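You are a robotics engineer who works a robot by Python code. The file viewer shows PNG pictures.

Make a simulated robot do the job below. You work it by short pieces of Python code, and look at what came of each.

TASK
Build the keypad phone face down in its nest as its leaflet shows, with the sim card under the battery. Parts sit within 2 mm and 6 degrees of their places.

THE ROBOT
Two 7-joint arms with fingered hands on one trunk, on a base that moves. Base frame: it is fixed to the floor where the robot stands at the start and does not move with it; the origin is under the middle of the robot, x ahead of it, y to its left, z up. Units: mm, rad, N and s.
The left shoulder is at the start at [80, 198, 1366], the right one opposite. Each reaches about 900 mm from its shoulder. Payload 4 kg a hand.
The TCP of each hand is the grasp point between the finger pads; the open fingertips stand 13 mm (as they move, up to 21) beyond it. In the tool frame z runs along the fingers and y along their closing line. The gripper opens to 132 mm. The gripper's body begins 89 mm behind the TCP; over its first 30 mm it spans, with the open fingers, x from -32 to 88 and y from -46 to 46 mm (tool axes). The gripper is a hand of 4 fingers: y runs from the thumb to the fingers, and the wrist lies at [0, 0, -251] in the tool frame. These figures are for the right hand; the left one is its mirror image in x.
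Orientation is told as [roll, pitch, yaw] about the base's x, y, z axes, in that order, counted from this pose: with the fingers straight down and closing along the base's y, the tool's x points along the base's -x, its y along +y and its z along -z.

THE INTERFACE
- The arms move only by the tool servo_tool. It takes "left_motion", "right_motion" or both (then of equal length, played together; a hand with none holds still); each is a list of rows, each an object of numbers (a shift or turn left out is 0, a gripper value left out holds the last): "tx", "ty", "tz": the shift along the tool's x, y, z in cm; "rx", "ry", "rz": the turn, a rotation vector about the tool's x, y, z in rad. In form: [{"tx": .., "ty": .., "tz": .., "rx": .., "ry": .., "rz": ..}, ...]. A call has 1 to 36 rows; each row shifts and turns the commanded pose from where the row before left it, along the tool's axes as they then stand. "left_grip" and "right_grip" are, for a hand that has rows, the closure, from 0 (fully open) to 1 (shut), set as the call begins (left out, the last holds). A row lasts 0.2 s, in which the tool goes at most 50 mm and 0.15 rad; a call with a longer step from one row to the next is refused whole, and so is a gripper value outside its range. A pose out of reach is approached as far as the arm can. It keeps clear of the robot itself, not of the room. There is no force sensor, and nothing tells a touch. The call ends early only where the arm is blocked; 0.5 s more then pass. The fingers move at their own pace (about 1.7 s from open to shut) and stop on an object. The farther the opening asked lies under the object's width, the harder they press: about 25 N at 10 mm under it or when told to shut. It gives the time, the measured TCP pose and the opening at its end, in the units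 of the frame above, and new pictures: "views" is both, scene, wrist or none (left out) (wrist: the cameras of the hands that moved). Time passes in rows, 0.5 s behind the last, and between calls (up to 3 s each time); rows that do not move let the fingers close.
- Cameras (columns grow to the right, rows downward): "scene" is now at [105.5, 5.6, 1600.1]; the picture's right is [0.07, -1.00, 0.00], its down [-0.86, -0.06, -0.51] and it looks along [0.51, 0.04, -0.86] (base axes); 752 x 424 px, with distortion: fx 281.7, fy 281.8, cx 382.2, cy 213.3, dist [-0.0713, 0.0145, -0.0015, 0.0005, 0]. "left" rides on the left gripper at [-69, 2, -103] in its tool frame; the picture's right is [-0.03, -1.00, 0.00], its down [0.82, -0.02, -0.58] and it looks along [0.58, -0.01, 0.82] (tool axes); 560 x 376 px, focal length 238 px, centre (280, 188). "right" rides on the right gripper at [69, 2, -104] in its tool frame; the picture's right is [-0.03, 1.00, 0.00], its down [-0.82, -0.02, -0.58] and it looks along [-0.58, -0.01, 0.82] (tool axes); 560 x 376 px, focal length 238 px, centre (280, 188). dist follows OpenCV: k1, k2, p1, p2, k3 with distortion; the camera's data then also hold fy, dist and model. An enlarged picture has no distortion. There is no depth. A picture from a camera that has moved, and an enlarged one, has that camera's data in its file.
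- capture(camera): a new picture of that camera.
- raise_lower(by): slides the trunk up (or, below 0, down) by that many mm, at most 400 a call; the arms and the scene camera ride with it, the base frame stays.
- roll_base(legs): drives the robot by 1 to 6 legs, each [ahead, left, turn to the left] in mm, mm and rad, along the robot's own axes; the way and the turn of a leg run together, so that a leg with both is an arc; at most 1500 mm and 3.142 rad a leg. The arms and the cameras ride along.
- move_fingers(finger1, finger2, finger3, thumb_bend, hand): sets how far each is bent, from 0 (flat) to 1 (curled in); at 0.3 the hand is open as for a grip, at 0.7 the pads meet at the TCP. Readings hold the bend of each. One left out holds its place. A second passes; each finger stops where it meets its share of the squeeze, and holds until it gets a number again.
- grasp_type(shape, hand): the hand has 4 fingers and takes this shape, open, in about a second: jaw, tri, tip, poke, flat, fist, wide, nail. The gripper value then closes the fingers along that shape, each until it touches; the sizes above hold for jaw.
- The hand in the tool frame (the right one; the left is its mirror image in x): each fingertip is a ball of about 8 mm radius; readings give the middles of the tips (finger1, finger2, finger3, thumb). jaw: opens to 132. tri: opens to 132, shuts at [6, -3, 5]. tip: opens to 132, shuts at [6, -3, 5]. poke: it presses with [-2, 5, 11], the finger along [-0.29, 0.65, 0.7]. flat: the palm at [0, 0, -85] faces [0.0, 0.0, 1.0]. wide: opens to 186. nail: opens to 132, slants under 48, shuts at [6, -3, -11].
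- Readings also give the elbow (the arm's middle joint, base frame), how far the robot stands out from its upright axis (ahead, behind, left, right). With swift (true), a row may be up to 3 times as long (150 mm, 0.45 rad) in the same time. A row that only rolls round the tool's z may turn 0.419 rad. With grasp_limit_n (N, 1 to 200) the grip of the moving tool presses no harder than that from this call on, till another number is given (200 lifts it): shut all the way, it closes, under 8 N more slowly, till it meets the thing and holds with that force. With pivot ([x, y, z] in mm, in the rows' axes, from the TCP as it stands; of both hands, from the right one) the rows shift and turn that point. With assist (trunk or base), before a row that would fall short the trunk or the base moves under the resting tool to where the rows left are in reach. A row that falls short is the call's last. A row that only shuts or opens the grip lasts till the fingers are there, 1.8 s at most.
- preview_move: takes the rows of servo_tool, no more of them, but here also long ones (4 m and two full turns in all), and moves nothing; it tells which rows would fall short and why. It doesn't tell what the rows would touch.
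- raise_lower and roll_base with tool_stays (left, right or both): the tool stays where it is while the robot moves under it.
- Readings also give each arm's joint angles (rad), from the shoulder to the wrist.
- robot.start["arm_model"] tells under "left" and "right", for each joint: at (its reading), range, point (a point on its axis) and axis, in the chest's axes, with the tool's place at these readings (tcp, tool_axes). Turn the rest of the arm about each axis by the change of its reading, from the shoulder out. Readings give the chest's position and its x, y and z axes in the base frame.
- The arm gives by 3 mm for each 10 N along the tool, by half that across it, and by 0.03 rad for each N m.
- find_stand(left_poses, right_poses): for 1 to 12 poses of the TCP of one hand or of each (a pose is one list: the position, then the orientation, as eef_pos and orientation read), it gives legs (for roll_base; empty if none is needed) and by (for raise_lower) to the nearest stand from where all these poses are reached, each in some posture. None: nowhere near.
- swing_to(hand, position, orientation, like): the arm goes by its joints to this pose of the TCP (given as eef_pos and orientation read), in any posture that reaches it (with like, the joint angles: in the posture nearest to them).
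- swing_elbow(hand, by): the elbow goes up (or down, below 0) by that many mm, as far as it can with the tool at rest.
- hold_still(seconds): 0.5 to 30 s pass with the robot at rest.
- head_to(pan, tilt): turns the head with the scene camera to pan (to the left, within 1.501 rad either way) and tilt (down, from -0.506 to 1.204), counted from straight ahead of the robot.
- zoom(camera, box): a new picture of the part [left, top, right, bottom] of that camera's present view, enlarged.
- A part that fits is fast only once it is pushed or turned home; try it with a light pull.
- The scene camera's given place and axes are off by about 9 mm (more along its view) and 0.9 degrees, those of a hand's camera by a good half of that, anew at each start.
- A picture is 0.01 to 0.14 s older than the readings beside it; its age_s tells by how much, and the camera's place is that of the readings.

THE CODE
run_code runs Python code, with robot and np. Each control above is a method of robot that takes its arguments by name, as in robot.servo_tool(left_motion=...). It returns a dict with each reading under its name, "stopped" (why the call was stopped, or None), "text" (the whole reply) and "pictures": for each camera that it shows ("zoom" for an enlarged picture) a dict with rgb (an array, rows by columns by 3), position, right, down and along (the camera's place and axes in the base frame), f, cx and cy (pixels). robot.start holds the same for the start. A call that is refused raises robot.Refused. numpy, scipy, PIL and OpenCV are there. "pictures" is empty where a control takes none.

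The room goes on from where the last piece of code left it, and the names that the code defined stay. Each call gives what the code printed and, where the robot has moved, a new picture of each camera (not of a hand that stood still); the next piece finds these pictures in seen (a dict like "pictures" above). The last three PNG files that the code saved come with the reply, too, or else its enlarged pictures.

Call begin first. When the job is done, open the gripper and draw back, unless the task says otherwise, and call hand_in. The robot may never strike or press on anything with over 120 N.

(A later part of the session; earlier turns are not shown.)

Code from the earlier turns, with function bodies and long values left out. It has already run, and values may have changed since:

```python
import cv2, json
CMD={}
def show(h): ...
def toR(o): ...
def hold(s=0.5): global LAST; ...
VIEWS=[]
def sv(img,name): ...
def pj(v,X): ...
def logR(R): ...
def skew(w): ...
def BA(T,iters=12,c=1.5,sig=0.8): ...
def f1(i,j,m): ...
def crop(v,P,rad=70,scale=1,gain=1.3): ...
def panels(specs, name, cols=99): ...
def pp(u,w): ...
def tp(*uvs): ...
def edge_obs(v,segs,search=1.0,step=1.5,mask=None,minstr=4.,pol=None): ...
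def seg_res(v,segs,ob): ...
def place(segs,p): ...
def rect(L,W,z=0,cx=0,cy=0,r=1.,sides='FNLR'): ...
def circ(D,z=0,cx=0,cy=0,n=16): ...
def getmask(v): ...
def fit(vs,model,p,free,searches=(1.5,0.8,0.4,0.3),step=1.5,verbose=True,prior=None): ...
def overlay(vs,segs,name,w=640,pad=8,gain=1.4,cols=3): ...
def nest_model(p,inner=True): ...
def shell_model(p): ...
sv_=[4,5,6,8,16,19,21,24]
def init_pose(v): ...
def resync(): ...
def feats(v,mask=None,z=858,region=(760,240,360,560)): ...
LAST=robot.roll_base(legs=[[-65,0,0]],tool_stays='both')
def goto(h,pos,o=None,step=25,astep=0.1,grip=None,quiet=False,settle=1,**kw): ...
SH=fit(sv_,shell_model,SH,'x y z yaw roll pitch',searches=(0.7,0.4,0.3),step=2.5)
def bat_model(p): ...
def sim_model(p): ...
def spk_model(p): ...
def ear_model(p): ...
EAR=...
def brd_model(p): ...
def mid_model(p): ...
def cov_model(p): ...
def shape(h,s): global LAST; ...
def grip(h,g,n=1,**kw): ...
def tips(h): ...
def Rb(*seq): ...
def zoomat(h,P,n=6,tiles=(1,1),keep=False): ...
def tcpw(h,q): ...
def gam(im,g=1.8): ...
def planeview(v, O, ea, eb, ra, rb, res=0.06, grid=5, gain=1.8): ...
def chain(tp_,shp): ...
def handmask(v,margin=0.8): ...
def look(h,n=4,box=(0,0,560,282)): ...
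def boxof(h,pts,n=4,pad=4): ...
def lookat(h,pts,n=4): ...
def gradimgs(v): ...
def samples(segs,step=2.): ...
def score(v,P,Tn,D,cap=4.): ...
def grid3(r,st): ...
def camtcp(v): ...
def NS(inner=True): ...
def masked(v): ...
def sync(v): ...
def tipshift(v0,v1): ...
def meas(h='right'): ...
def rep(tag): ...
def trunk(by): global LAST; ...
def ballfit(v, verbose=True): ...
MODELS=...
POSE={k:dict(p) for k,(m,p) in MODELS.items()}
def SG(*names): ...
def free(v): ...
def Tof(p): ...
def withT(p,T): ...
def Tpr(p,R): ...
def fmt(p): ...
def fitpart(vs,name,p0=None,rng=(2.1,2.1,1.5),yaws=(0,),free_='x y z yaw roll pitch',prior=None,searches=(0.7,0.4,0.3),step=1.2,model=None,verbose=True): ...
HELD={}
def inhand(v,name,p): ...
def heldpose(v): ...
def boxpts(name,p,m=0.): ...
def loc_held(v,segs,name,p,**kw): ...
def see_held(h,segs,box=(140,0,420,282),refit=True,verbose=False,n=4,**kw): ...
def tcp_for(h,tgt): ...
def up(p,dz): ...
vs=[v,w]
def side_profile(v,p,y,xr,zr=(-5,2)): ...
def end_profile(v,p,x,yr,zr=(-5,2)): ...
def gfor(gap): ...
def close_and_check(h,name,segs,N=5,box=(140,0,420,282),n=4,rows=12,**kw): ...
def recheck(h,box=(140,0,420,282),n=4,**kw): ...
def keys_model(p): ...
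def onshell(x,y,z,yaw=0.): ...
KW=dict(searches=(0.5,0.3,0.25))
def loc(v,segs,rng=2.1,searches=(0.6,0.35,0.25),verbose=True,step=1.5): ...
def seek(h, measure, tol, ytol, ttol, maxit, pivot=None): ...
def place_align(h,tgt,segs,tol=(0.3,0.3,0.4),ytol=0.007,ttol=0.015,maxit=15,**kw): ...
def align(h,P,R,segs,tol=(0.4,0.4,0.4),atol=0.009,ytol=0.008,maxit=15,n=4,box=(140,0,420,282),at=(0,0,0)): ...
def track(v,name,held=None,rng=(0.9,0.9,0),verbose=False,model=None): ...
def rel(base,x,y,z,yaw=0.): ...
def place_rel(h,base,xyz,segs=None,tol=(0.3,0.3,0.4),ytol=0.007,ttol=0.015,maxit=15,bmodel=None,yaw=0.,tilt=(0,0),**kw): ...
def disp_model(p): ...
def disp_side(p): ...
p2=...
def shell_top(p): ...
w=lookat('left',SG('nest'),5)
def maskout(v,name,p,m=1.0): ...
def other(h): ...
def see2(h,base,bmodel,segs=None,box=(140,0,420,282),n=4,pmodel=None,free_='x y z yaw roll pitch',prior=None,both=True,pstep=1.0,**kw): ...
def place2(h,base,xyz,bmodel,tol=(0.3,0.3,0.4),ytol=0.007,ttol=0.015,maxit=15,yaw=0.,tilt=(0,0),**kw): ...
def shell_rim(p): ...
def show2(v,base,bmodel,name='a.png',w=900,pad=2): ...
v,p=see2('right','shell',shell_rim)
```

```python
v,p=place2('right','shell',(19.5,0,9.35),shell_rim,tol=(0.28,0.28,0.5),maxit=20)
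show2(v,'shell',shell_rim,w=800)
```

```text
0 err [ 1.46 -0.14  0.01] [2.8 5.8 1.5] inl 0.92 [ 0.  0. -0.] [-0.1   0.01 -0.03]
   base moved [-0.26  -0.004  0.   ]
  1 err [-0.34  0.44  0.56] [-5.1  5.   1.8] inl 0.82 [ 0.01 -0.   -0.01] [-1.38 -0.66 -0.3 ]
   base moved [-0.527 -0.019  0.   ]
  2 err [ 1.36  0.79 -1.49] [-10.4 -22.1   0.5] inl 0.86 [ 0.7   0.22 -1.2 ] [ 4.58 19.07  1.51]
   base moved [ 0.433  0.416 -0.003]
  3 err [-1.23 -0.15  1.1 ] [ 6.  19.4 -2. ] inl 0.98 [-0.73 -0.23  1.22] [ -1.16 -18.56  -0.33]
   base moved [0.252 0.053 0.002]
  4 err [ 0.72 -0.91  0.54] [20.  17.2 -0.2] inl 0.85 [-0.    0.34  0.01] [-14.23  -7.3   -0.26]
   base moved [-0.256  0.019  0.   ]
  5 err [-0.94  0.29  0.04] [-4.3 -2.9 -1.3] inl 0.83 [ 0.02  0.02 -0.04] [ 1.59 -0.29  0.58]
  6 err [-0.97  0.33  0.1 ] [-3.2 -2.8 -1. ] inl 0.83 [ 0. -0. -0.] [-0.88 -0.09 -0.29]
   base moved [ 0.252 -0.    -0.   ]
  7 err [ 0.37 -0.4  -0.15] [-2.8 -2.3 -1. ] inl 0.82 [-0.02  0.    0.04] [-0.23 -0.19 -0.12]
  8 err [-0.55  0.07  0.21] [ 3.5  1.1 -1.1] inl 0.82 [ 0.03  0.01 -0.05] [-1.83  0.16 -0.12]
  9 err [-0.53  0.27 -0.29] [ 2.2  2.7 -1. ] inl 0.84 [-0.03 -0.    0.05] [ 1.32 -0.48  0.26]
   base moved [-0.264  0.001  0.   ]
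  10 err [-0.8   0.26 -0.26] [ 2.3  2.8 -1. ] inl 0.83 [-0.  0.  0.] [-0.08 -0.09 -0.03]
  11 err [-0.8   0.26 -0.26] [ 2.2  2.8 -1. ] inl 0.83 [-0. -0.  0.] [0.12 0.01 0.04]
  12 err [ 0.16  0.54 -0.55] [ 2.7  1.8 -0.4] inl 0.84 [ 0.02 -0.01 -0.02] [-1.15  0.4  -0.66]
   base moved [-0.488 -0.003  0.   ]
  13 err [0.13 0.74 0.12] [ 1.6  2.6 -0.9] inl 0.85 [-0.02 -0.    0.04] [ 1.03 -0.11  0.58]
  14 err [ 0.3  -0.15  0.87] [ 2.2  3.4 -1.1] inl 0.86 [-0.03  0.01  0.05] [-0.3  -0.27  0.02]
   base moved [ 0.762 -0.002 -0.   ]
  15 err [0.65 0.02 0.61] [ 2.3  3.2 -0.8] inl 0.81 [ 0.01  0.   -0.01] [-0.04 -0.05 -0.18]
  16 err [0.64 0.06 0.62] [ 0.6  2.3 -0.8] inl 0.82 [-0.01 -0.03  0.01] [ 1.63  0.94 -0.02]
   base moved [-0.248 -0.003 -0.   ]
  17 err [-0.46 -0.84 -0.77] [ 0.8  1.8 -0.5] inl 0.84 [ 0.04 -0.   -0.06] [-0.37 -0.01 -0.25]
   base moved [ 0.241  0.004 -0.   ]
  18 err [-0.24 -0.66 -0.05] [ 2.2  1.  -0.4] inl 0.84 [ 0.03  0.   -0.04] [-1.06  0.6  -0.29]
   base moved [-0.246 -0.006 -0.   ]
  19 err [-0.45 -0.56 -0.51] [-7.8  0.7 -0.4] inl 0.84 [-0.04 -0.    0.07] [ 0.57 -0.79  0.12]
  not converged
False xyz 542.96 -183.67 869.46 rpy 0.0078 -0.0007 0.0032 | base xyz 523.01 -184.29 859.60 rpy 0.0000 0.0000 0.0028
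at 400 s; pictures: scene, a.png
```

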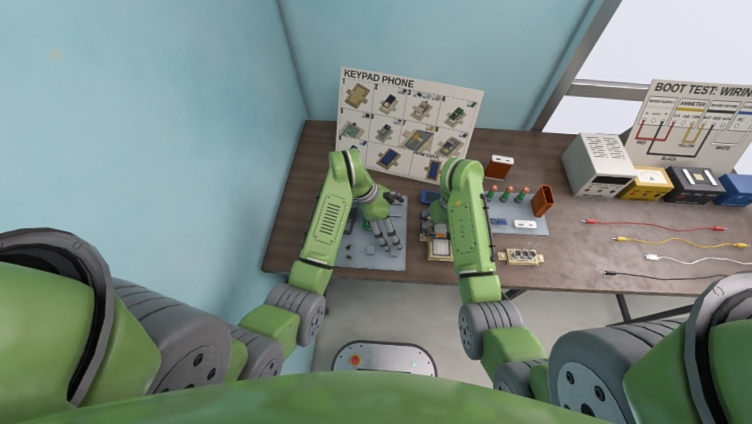

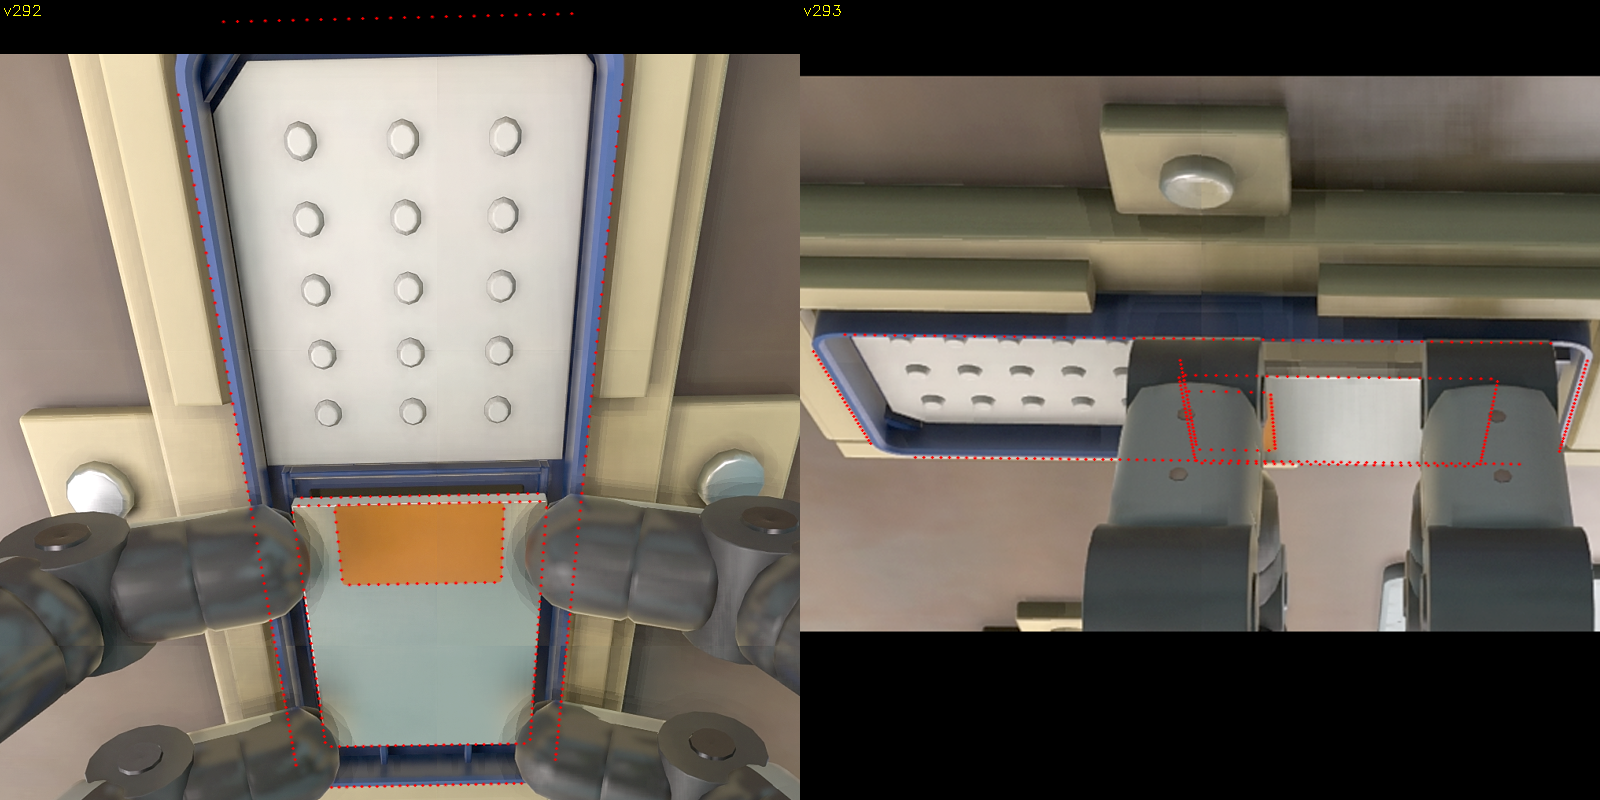

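```python
def shell_full(p):
    s=shell_model(p)+rect(p['L2'],p['W2'],p['h'],r=5)
    s+=rect(p['Lr'],p['Wr'],p['hr'],p['xr'],r=2)
    s+=[[(45.5,sy*p['ye'],p['hr']),(53.5,sy*p['ye'],p['hr'])] for sy in (1,-1)]
    return s
SH.update(L2=109.9,W2=45.9,Lr=49.6,Wr=39.4,hr=2.6,xr=19.5,ye=8.7)
SH=fit(sv_,shell_full,SH,'L2 W2 Lr Wr hr xr ye',searches=(0.4,0.3,0.2),step=2)
for u in VIEWS: free(u)
POSE['shell'].update({k:SH[k] for k in 'L2 W2 Lr Wr hr xr ye'.split()})
q=dict(POSE['shell'],x=523.62,y=-184.14,yaw=0.0017)
panels([dict(v=u,c=rel('shell',0,0,0) and (523.62+25,-184.14),z=859.6+SH['hr'],size=(72,54),res=0.08,gain=1.7,yaw=0.0017) for u in (vs[3],vs[4])],'a.png')
overlay([vs[3],vs[4]],place(shell_full(q),q),'b.png',w=950,pad=1,gain=1.7)
```

```text
{'L2': 110.22, 'W2': 46.08, 'Lr': 49.62, 'Wr': 39.48, 'hr': 2.87, 'xr': 19.54, 'ye': 8.7} n 3627 med 0.027 inl 0.93
at 400 s; pictures: a.png, b.png
```

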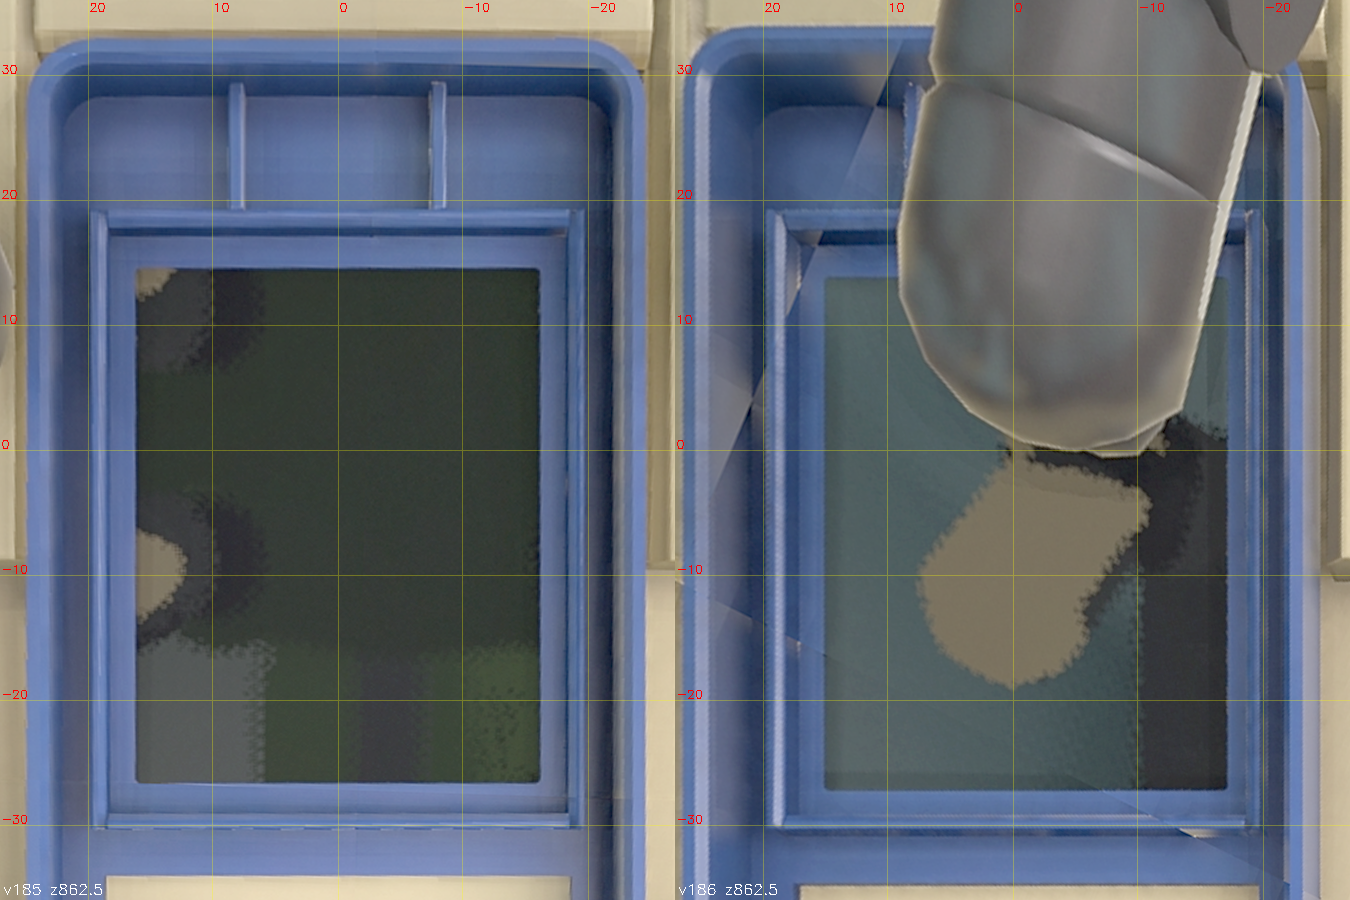

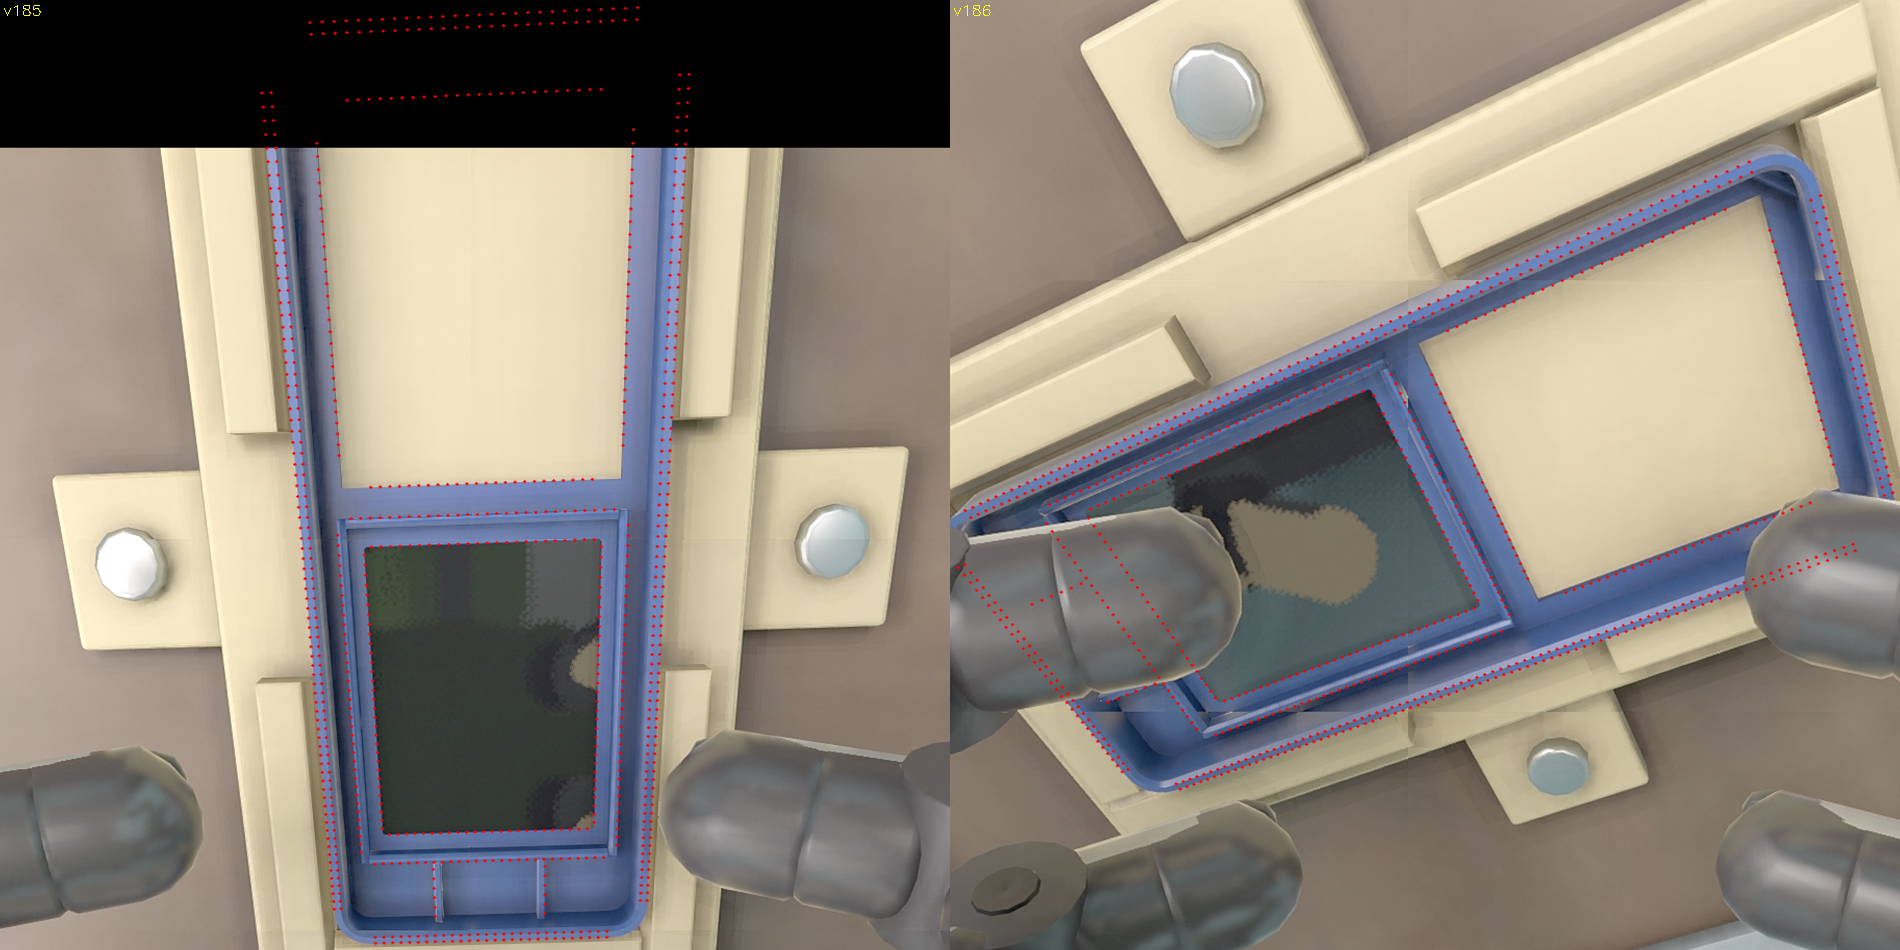

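```python
def maskout(v,name,p,m=0.4):
    mm=v['mask'].copy(); cv2.fillConvexPoly(mm,cv2.convexHull(pj(v,boxpts(name,p,m)).astype(np.int32)),0); return mm
def shell_b(p): return rect(p['L'],p['W'],p['h'],r=6)+rect(p['L2'],p['W2'],p['h'],r=5)+rect(p['Lr'],p['Wr'],p['hr'],p['xr'],r=2,sides='N')+rect(p['Lw'],p['Ww'],0,p['xw'],sides='N')
for x0 in (523.0,523.4,523.8):
    POSE['shell']['x']=x0
    v,p=see2('right','shell',shell_b); print(fmt(p),'|',fmt(POSE['shell']))
print('keys',fmt(fitpart([v],'keys',rng=(0.6,0.6,0),free_='x y yaw',**KW)))
for u in (v,v['w']): print(fmt(fitpart([dict(u,mask=maskout(u,'disp',p))],'shell',rng=(0.6,0.3,0),free_='x y yaw',searches=(0.4,0.3,0.25),model=shell_b)))
show2(v,'shell',shell_b,w=950)
```

```text
xyz 542.95 -183.67 869.46 rpy 0.0079 -0.0007 0.0033 | xyz 523.09 -184.28 859.60 rpy 0.0000 0.0000 0.0031
   base moved [-0.307  0.     0.   ]
xyz 542.95 -183.67 869.47 rpy 0.0079 -0.0006 0.0033 | xyz 523.09 -184.28 859.60 rpy 0.0000 0.0000 0.0031
   base moved [-0.705 -0.    -0.   ]
xyz 542.95 -183.67 869.46 rpy 0.0080 -0.0006 0.0033 | xyz 523.09 -184.28 859.60 rpy 0.0000 0.0000 0.0030
{'x': 493.46, 'y': -184.46, 'yaw': 0.002} n 284 med 0.023 inl 0.96
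keys xyz 493.46 -184.46 861.06 rpy -0.0015 -0.0045 0.0020
{'x': 523.03, 'y': -184.28, 'yaw': 0.0029} n 306 med 0.031 inl 0.99
xyz 523.03 -184.28 859.60 rpy 0.0000 0.0000 0.0029
{'x': 523.22, 'y': -183.94, 'yaw': 0.0033} n 187 med 0.115 inl 0.5
xyz 523.22 -183.94 859.60 rpy 0.0000 0.0000 0.0033
at 400 s; pictures: a.png
```

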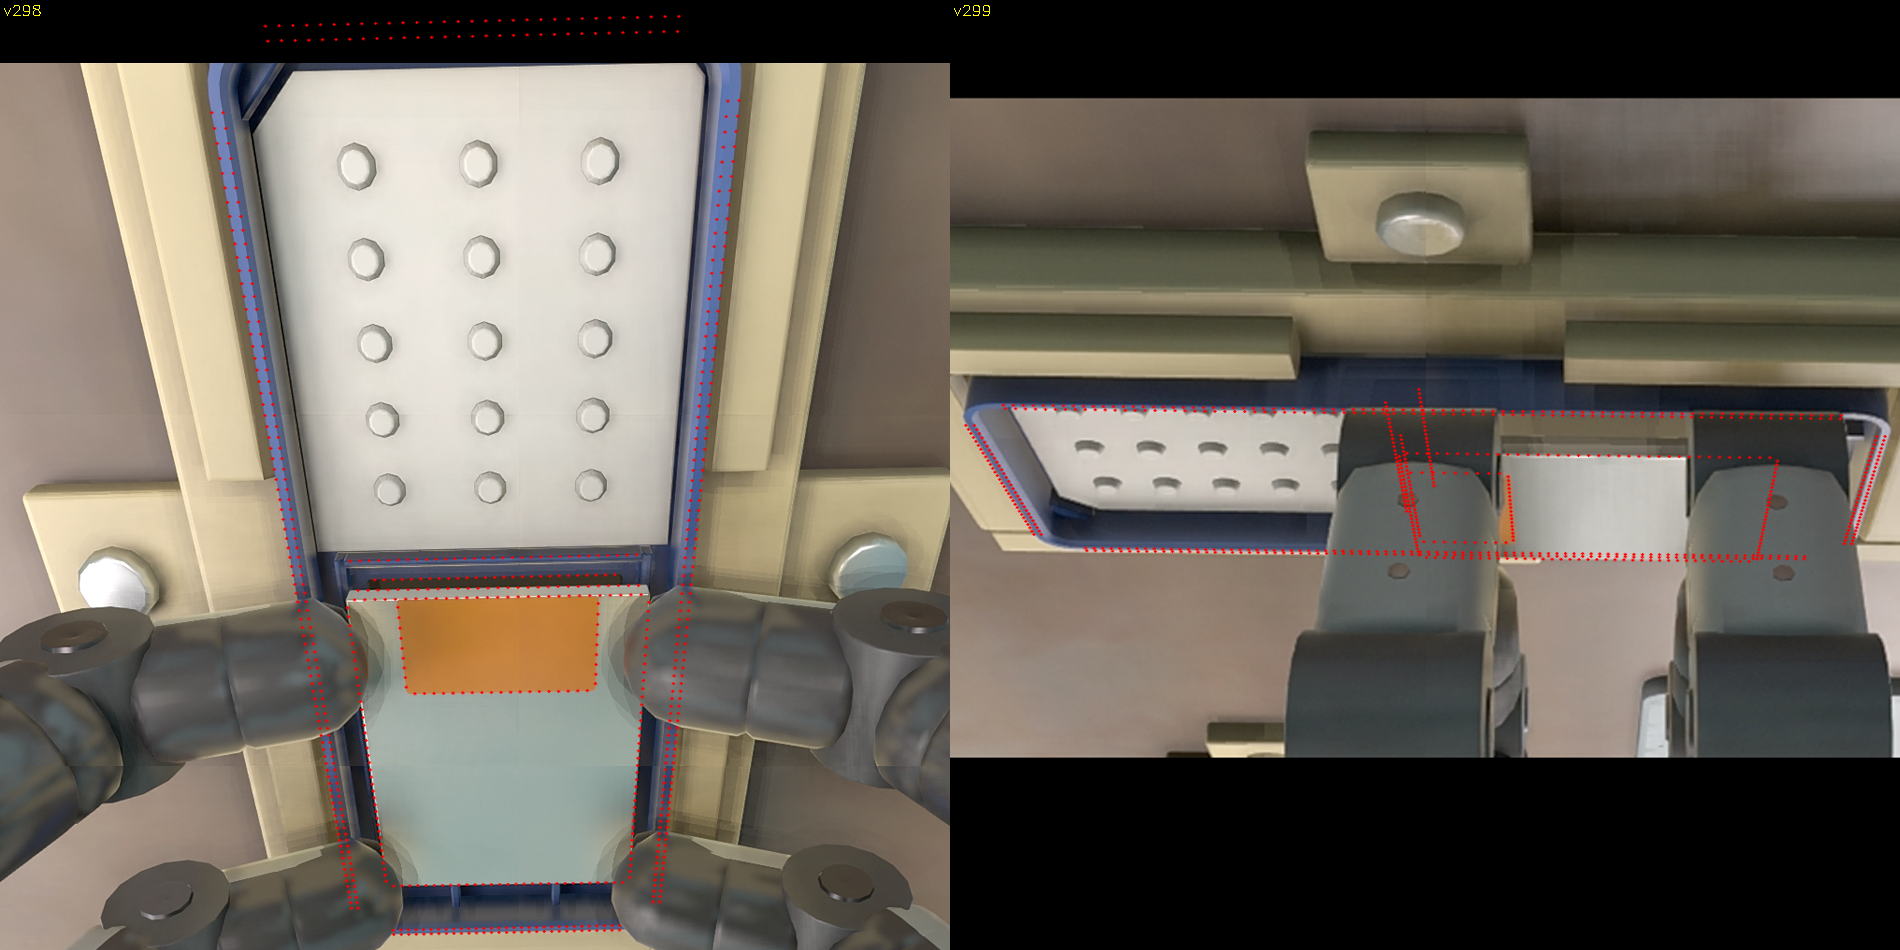

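```python
v,p=place2('right','shell',(19.54,0,9.5),shell_b,tol=(0.3,0.3,0.7),maxit=25)
show2(v,'shell',shell_b,w=600)
```

```text
0 err [-0.32 -0.55 -0.37] [-7.8  0.7 -0.2] inl 0.84 [0. 0. 0.] [-0.16 -0.05 -0.06]
   base moved [-0.288  0.018  0.   ]
  1 err [ 0.16  0.15 -0.91] [ 2.  -7.8  8.6] inl 0.85 [ 0.  0. -0.] [0.82 0.23 0.3 ]
  2 err [ 0.19  0.49 -0.24] [ 0.1  0.4 -0. ] inl 0.86 [-0.   -0.01  0.01] [ 0.17 -0.1  -0.27]
   base moved [ 0.584  0.003 -0.   ]
  3 err [ 2.23  0.83 -0.41] [-3.2 -8.7 -2.7] inl 0.85 [ 0.34  0.09 -0.56] [3.17 8.74 2.67]
   base moved [-0.161 -0.01   0.   ]
  4 err [ 0.35 -0.02  0.93] [1.6 0.5 0.6] inl 0.82 [-0.4  -0.08  0.65] [-5.36 -9.72 -3.24]
   base moved [-0.276  0.013 -0.   ]
  5 err [ 0.31  0.16 -0.62] [0.7 0.2 0.4] inl 0.78 [ 0.06 -0.01 -0.09] [1.68 0.86 0.48]
   base moved [0.253 0.    0.   ]
  6 err [-0.45  0.34  1.15] [-0.8  7.1 -0.2] inl 0.82 [-0.03 -0.    0.06] [ 0.09 -0.72 -0.02]
  7 err [-0.22  0.59  0.65] [-13.7  -7.8  -7.3] inl 0.82 [ 0.2   0.11 -0.33] [14.04  5.1   7.51]
  8 err [-1.18 -0.25  0.59] [-0.3 -3.4 -0.5] inl 0.83 [-0.17 -0.1   0.29] [-14.05  -4.69  -6.99]
  9 err [-0.13  0.02  0.2 ] [-0.1 -3.8 -0.5] inl 0.83 [ 0.03 -0.   -0.05] [0.77 1.05 0.05]
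True xyz 542.77 -184.23 868.90 rpy 0.0001 0.0038 0.0038 | base xyz 523.10 -184.27 859.60 rpy 0.0000 0.0000 0.0032
at 408 s; pictures: scene, a.png
```

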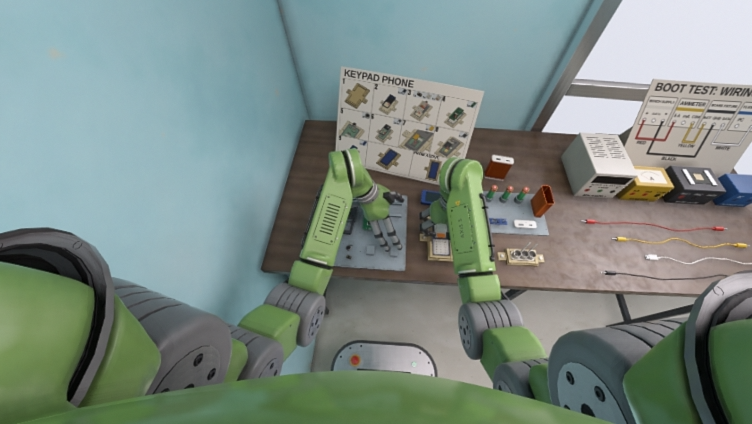

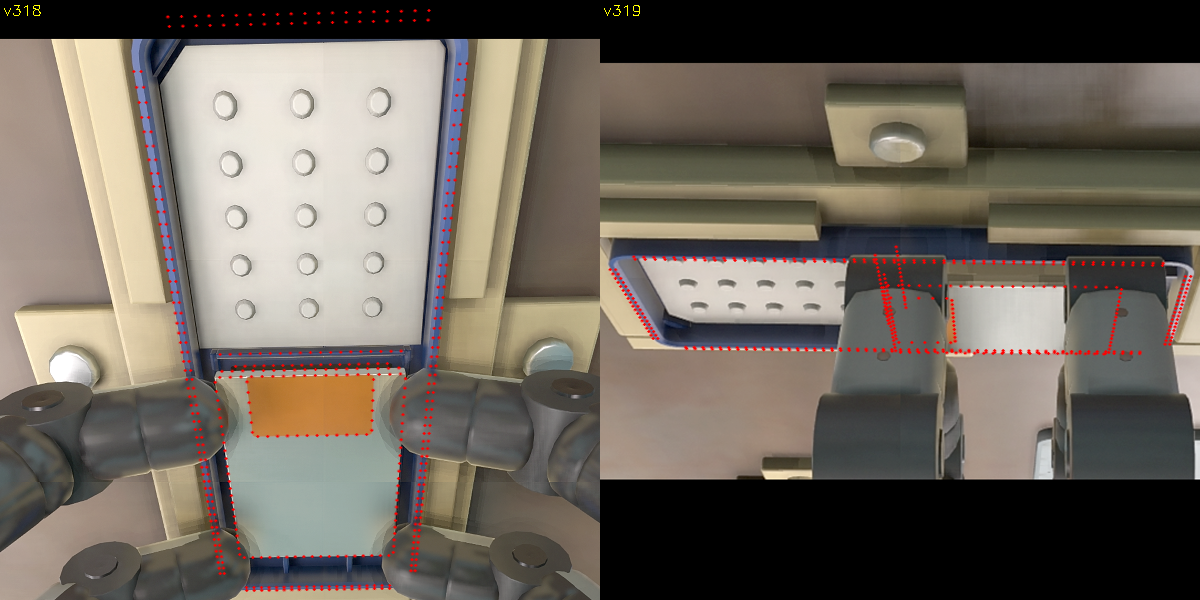

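```python
grip('right',gfor(36+7),n=5); hold(); HELD.pop('right')
goto('right',CMD['right'][0]+[0,0,12],step=4,quiet=True); goto('right',CMD['right'][0]+[-15,0,8],quiet=True); hold()
v=look('right',4,(140,0,420,282)); loc(v,SG('nesto')); w=lookat('left',SG('nest'),5); loc(w,SG('nesto'))
POSE['shell']=fitpart([v],'shell',rng=(0.6,0.6,0),free_='x y yaw',model=lambda p:shell_b(p)[:8],searches=(0.4,0.3,0.25))
t=rel('shell',19.54,0,2.8); p=fitpart([v,w],'disp',dict(POSE['disp'],bot='',**t),rng=(1.5,1.5,1.5),**KW); print(fmt(p),'| target',fmt(t))
overlay([v,w],place(disp_model(p),p),'a.png',w=900,pad=16)
```

```text
right 320 TCP [ 528.13 -182.92  885.54] [0.0019, 0.0078, 0.014] vs cmd [ 0.17 -1.56 -1.15] n 301 med 0.029 inl 0.99 drot [ 4.1 -0.3 -0.7]
left 321 TCP [540.99 -44.96 904.78] [-0.0028, 0.4539, 1.5663] vs cmd [-2.01  0.04 -0.22] n 319 med 0.058 inl 0.78 drot [1.3 0.  1. ]
{'x': 523.29, 'y': -184.29, 'yaw': 0.0028} n 381 med 0.022 inl 0.84
{'x': 542.77, 'y': -184.22, 'z': 863.45, 'yaw': -0.0001, 'roll': 0.0064, 'pitch': -0.0081} n 267 med 0.075 inl 0.61
xyz 542.77 -184.22 863.45 rpy 0.0064 -0.0081 -0.0001 | target xyz 542.83 -184.24 862.40 rpy 0.0000 0.0000 0.0028
at 413 s; pictures: scene, right, a.png
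```

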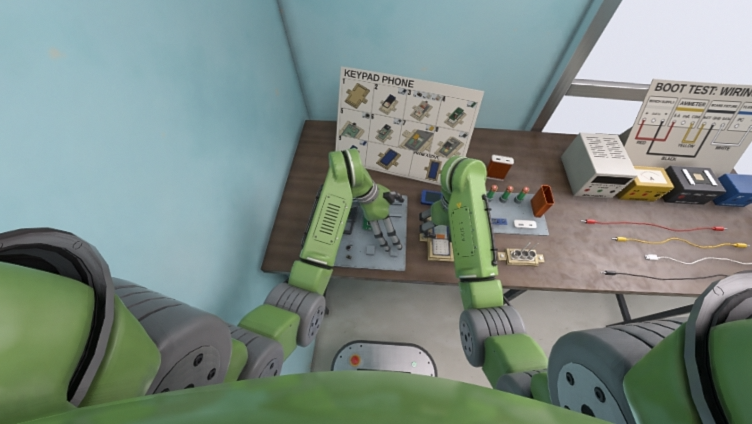

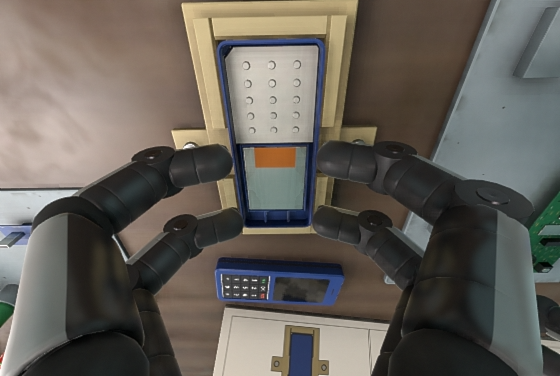

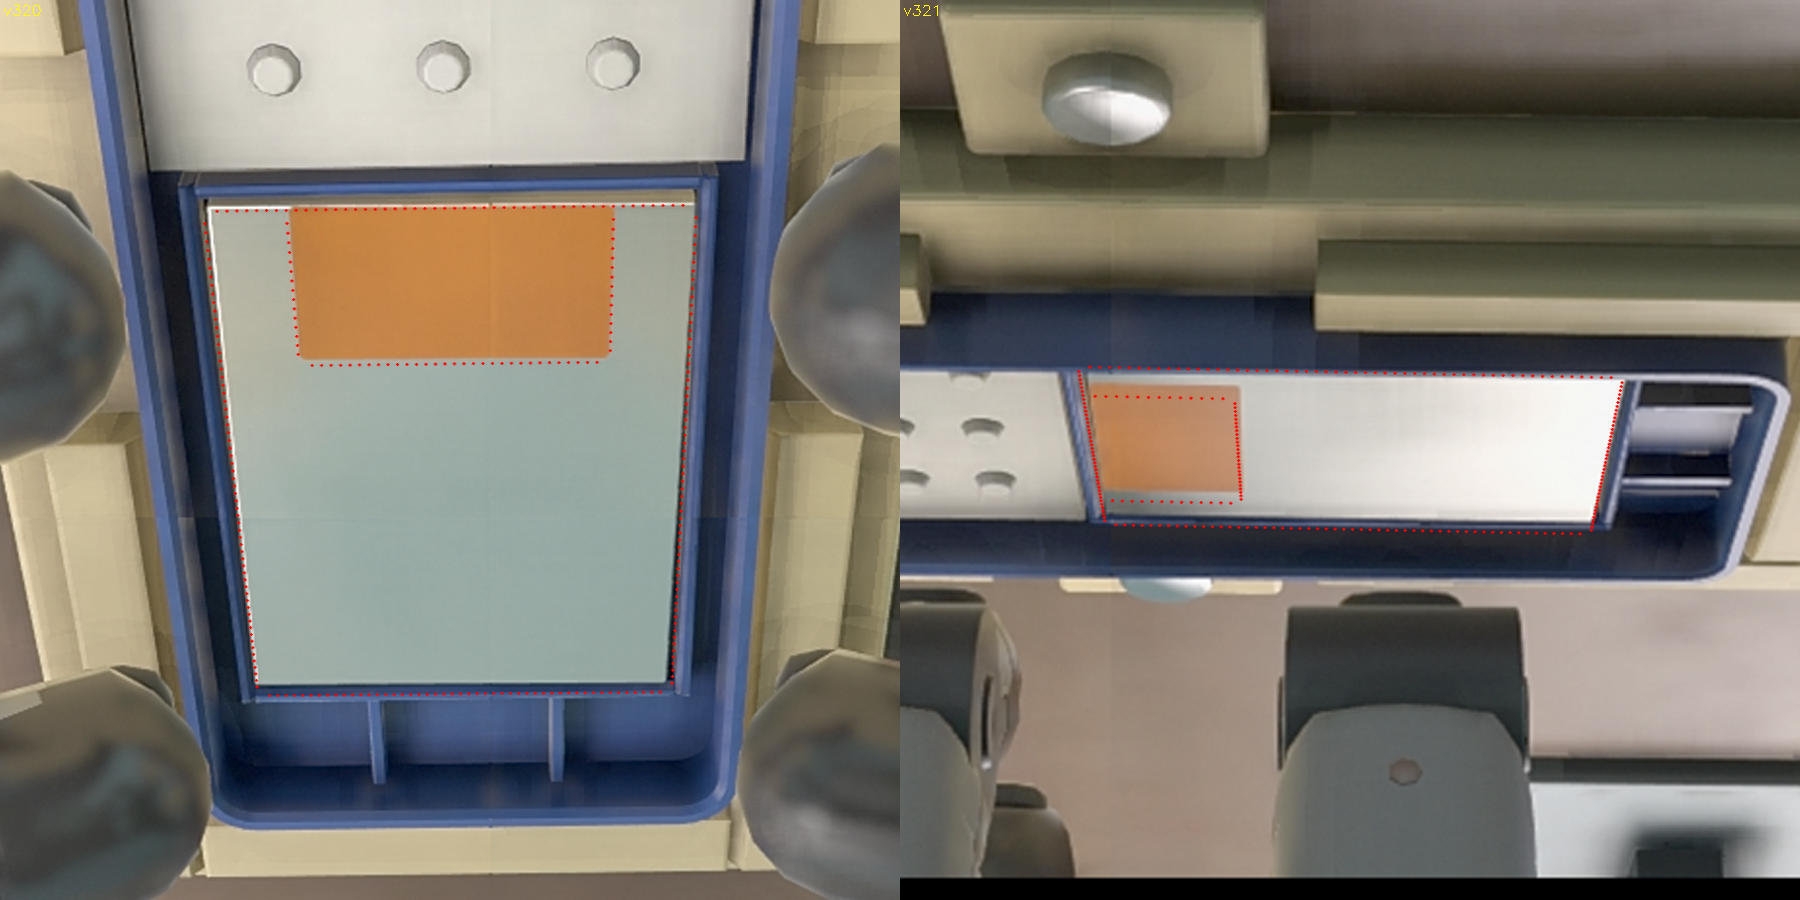

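```python
p=fitpart([v,w],'disp',dict(POSE['disp'],bot='',**t),rng=(0.6,0.6,0.3),searches=(0.35,0.25)); print(fmt(p),'| target',fmt(t)); POSE['disp']=p
goto('right',CMD['right'][0]+[0,0,15],quiet=True)
goto('left',[540,200,960],Rb(('z',1.57),('x',-0.2))); print(LAST['stands out'])
grip('right',gfor(14+6))
def ear_model(p): return rect(p['L'],p['W'],0,r=2.2)+rect(p['Lc'],p['Wc'],p['hc'],0,p['yc'],r=0.5)+rect(p['Lc'],p['Wc'],p['hc'],0,-p['yc'],r=0.5)
PAIR=np.array([18.3,-0.4,-1.7])
o=[0,0,EAR['yaw']]; Pn=np.array([EAR['x'],EAR['y'],EAR['z']+0.1-1.6]); P=Pn-toR(o)@PAIR
goto('right',[480,0,905],[0,0,-0.1]); goto('right',P+[0,0,35],o); goto('right',P+[0,0,9],o,step=8); hold()
segs=SG('ear','board','mid','spk','sim')
v=align('right',Pn+[0,0,9],o,segs,tol=(0.7,0.7,0.9),at=PAIR,box=(140,94,560,282))
overlay([v],SG('ear','spk'),'a.png',w=900,pad=20); sv(masked(v),'b.png')
```

```text
{'x': 542.96, 'y': -184.39, 'z': 862.11, 'yaw': -0.0112, 'roll': 0.001, 'pitch': 0.0016} n 288 med 0.036 inl 0.86
xyz 542.96 -184.39 862.11 rpy 0.0010 0.0016 -0.0112 | target xyz 542.83 -184.24 862.40 rpy 0.0000 0.0000 0.0028
left [535.2 201.3 958.1] [0.005 0.208 1.575] w 131.9 | read-cmd [-4.8  1.3 -1.9] [-0.008  0.005  0.004]
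[556.0, 275.0, 362.0, 275.0]
right [481.    0.5 902.7] [ 0.002 -0.003 -0.105] w 11.2 | read-cmd [ 1.   0.5 -2.3] [ 0.002 -0.003 -0.005]
right [464.2  67.4 892.5] [-0.001 -0.006 -0.31 ] w 11.2 | read-cmd [ 2.1 -1.4 -2.1] [-0.003 -0.005  0.   ]
right [464.5  68.2 868.1] [-0.001 -0.006 -0.31 ] w 11.2 | read-cmd [ 2.4 -0.6 -0.5] [-0.003 -0.005  0.   ]
  0 err [-1.63  0.41  1.09] [2.3 5.5 1. ] inl 0.85
  1 err [-0.2   0.74 -0.26] [-1.5 -2.4  1.2] inl 0.87
  2 err [ 0.91 -0.02 -0.52] [-1.8 -2.1  1. ] inl 0.87
  3 err [0.89 0.12 0.17] [-1.3 -2.3  1.2] inl 0.88
  4 err [0.9  0.12 0.17] [-1.3 -2.3  1.1] inl 0.87
  5 err [-0.61  0.23 -0.29] [-1.9 -2.1  1.2] inl 0.88
at 428 s; pictures: scene, right, left, a.png, b.png
```

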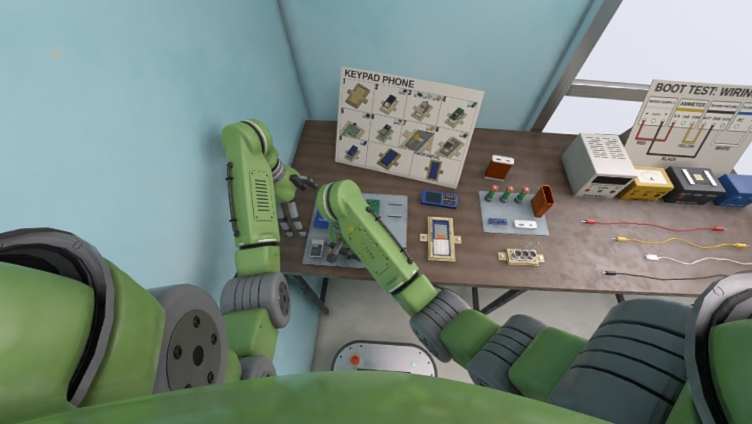

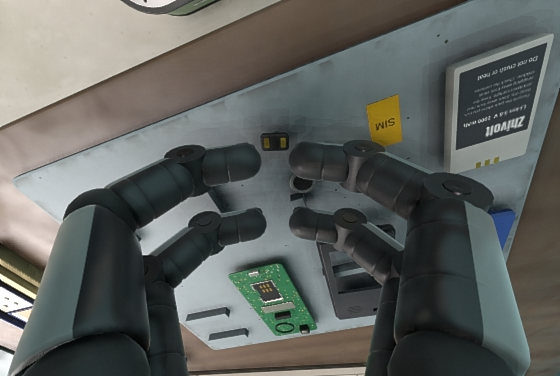

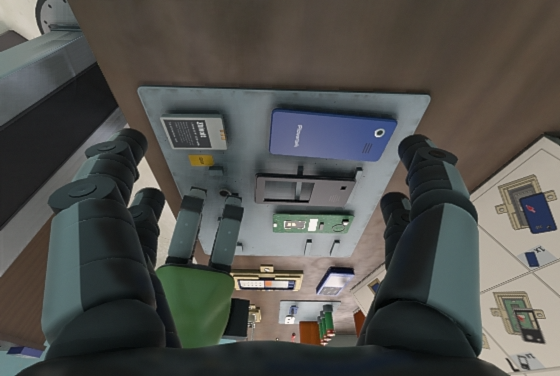

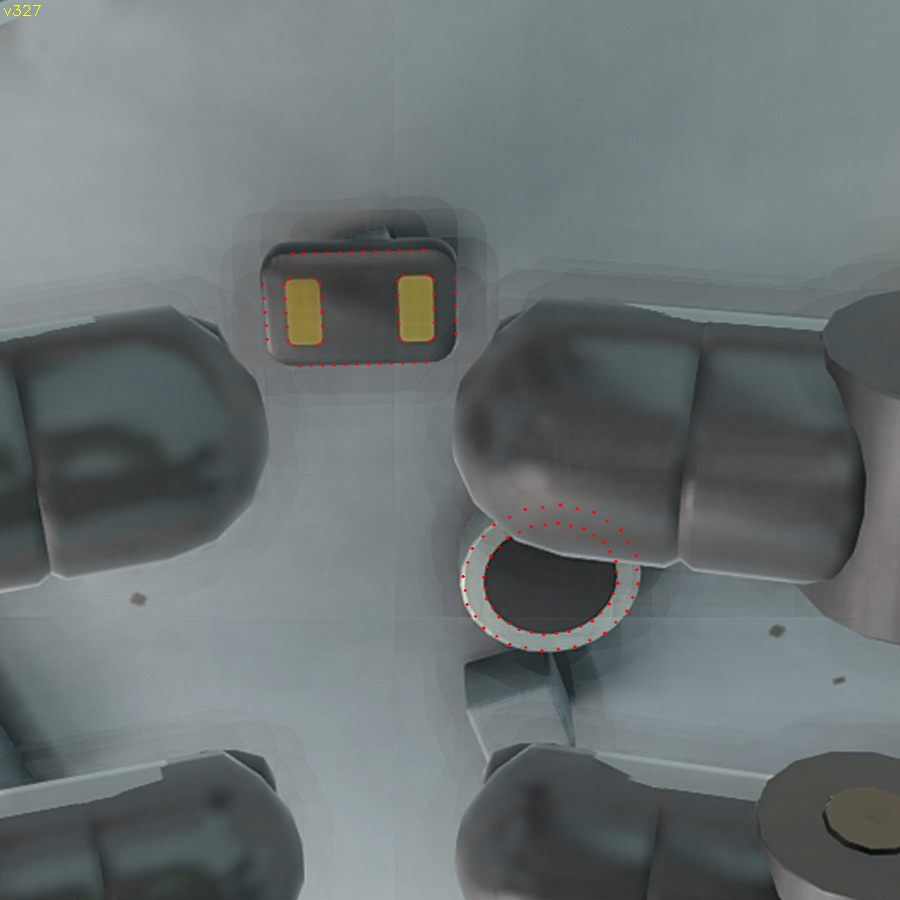

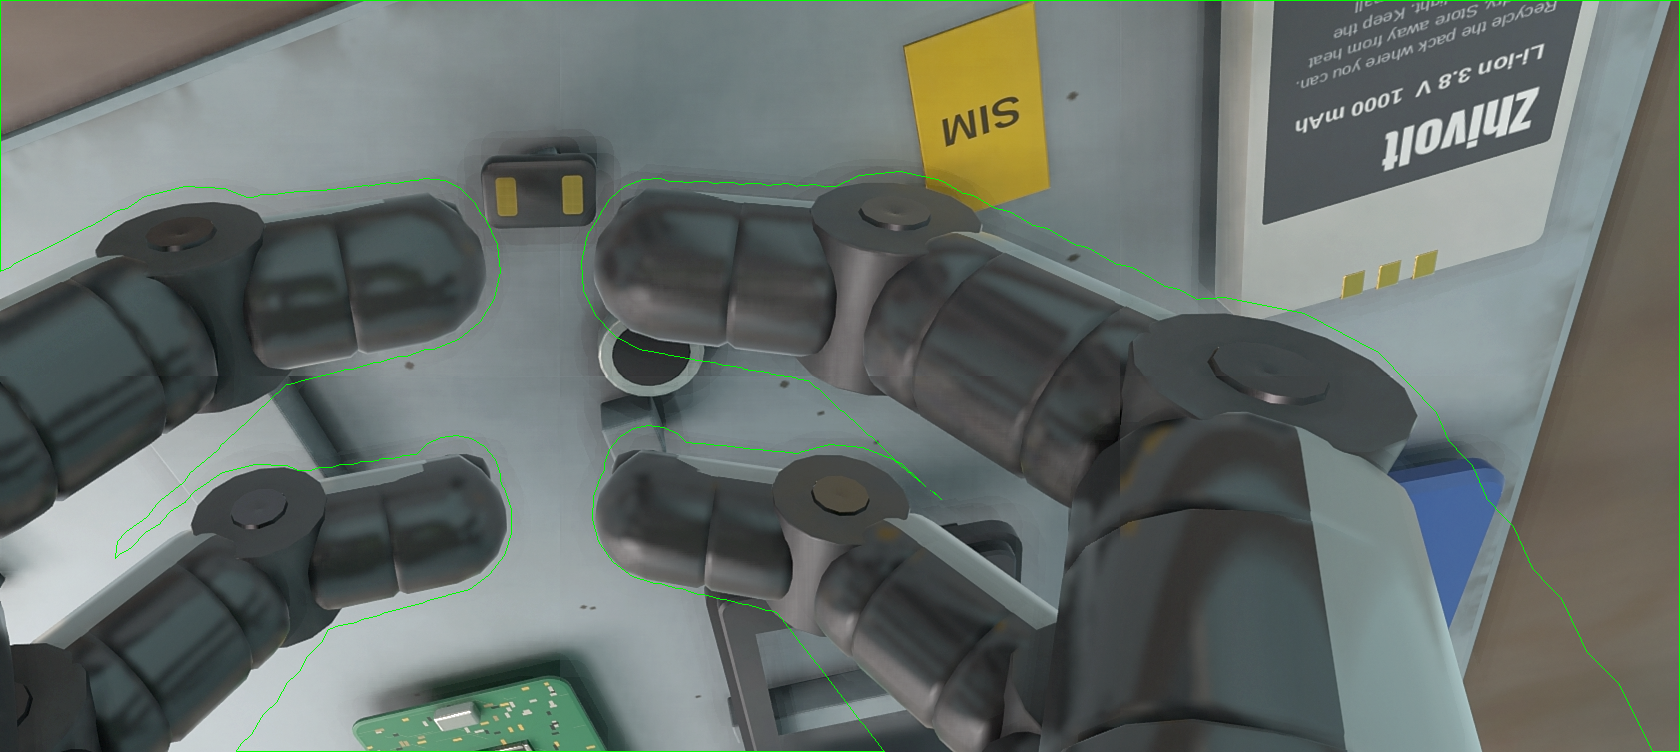

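```python
_goto=goto
def goto(h,pos,o=None,**kw):
    if h=='left':
        Rr=CMD[h][1] if o is None else toR(o); P=np.array(pos,float)
        ymax=max((P+Rr@[0,0,-251])[1]+72,(P+Rr@[-72,0,-109])[1]+32,(P+Rr@[0,82,0])[1],(P+Rr@[0,-82,0])[1])
        if ymax>305: raise RuntimeError('too near the wall %.0f'%ymax)
    return _goto(h,pos,o,**kw)
goto('left',[560,195,965],Rb(('z',1.57))); print(LAST['stands out'])
segs=SG('ear','board','spk','sim','bat')
v=align('right',Pn+[0,0,0.05],o,segs,tol=(0.5,0.45,0.25),at=PAIR,box=(140,0,560,282),atol=0.012,ytol=0.015,maxit=20)
overlay([v],SG('ear'),'a.png',w=700,pad=15); print(v['ok'])
```

```text
left [556.4 196.  963.5] [0.001 0.008 1.575] w 131.9 | read-cmd [-3.6  1.  -1.5] [-0.008  0.001  0.005]
[578.0, 275.0, 333.0, 292.0]
  0 err [-0.5   0.18 -9.3 ] [-1.6 -2.1  1.3] inl 0.70
  1 err [-0.5  -0.31  0.88] [-3.7  5.6  0.3] inl 0.73
  2 err [0.63 0.05 0.41] [-2.4  4.4  0.7] inl 0.71
  3 err [-0.55  0.14  1.18] [-3.3  5.2  0.2] inl 0.74
  4 err [-0.28 -0.6   0.77] [ 8.8 -4.8  0.6] inl 0.71
  5 err [-0.09 -1.33  0.33] [0.1 2.2 0.9] inl 0.72
  6 err [-0.21 -1.11  0.11] [-0.1  2.3  0.5] inl 0.68
  7 err [-0.26  0.09 -0.21] [0.2 2.3 0.8] inl 0.70
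True
at 437 s; pictures: scene, right, left, a.png
```

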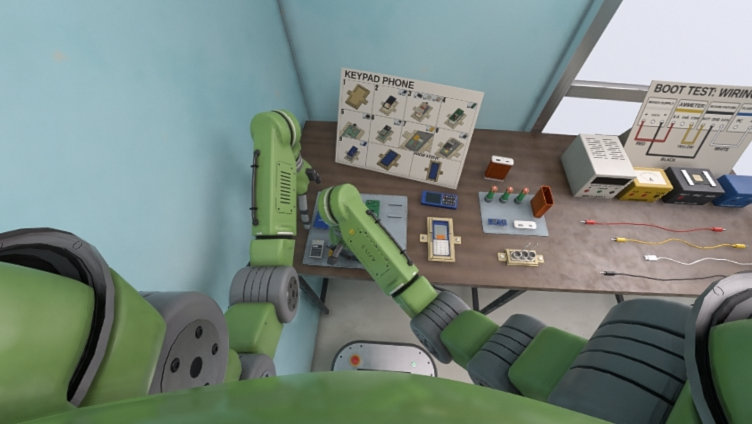

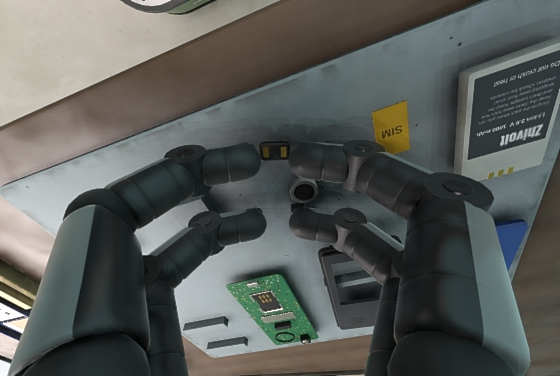

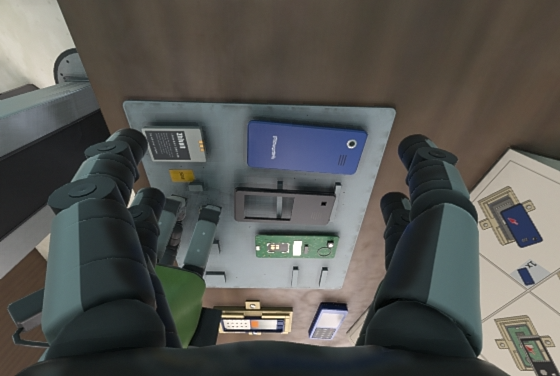

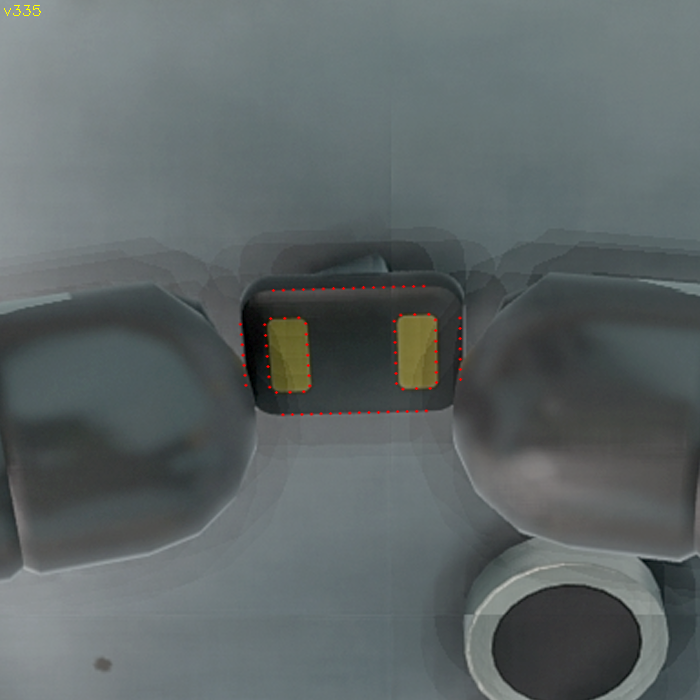

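```python
vpre=v
grip('right',1.0,n=10,grasp_limit_n=4); hold(1); show('right'); print(LAST['right_fingertips'])
v=look('right',4,(140,0,560,282)); loc(v,SG('board','spk','sim','bat'))
def tight(v): v['mask']=handmask(v,margin=-0.1); v.pop('gx',None); return v
p=fitpart([tight(v)],'ear',rng=(1.2,1.2,0),yaws=(-0.05,0,0.05),free_='x y z yaw roll pitch',prior=dict(z=0.15,roll=0.03,pitch=0.03),step=0.5,**KW); print(fmt(POSE['ear'])); inhand(v,'ear',p)
overlay([v],place(ear_model(p),p),'a.png',w=700,pad=10,gain=1.8)
```

```text
right [462.   67.5 859.5] [ 0.    -0.004 -0.309] w 3.0 | read-cmd [ 1.3 -1.5 -2. ] [ 0.001 -0.008 -0.005]
[[17.9, 12.9, -10.1], [-17.9, 5.7, -11.8], [-18.3, -6.3, -11.4], [17.3, -10.8, -10.0]]
right 336 TCP [462.43  68.68 859.91] [0.0003, -0.0021, -0.3107] vs cmd [ 1.74 -0.33 -1.6 ] n 252 med 0.037 inl 0.67 drot [ 1.  -0.5  0.5]
{'x': 445.01, 'y': 74.57, 'z': 862.82, 'yaw': -0.3109, 'roll': 0.0003, 'pitch': -0.0026} n 69 med 0.014 inl 1.0
xyz 444.60 73.98 862.82 rpy 0.0000 0.0000 -0.3101
  in hand [18.38  0.29 -2.95] [-0.1 -0.5 -0.2]
at 440 s; pictures: scene, right, a.png
```

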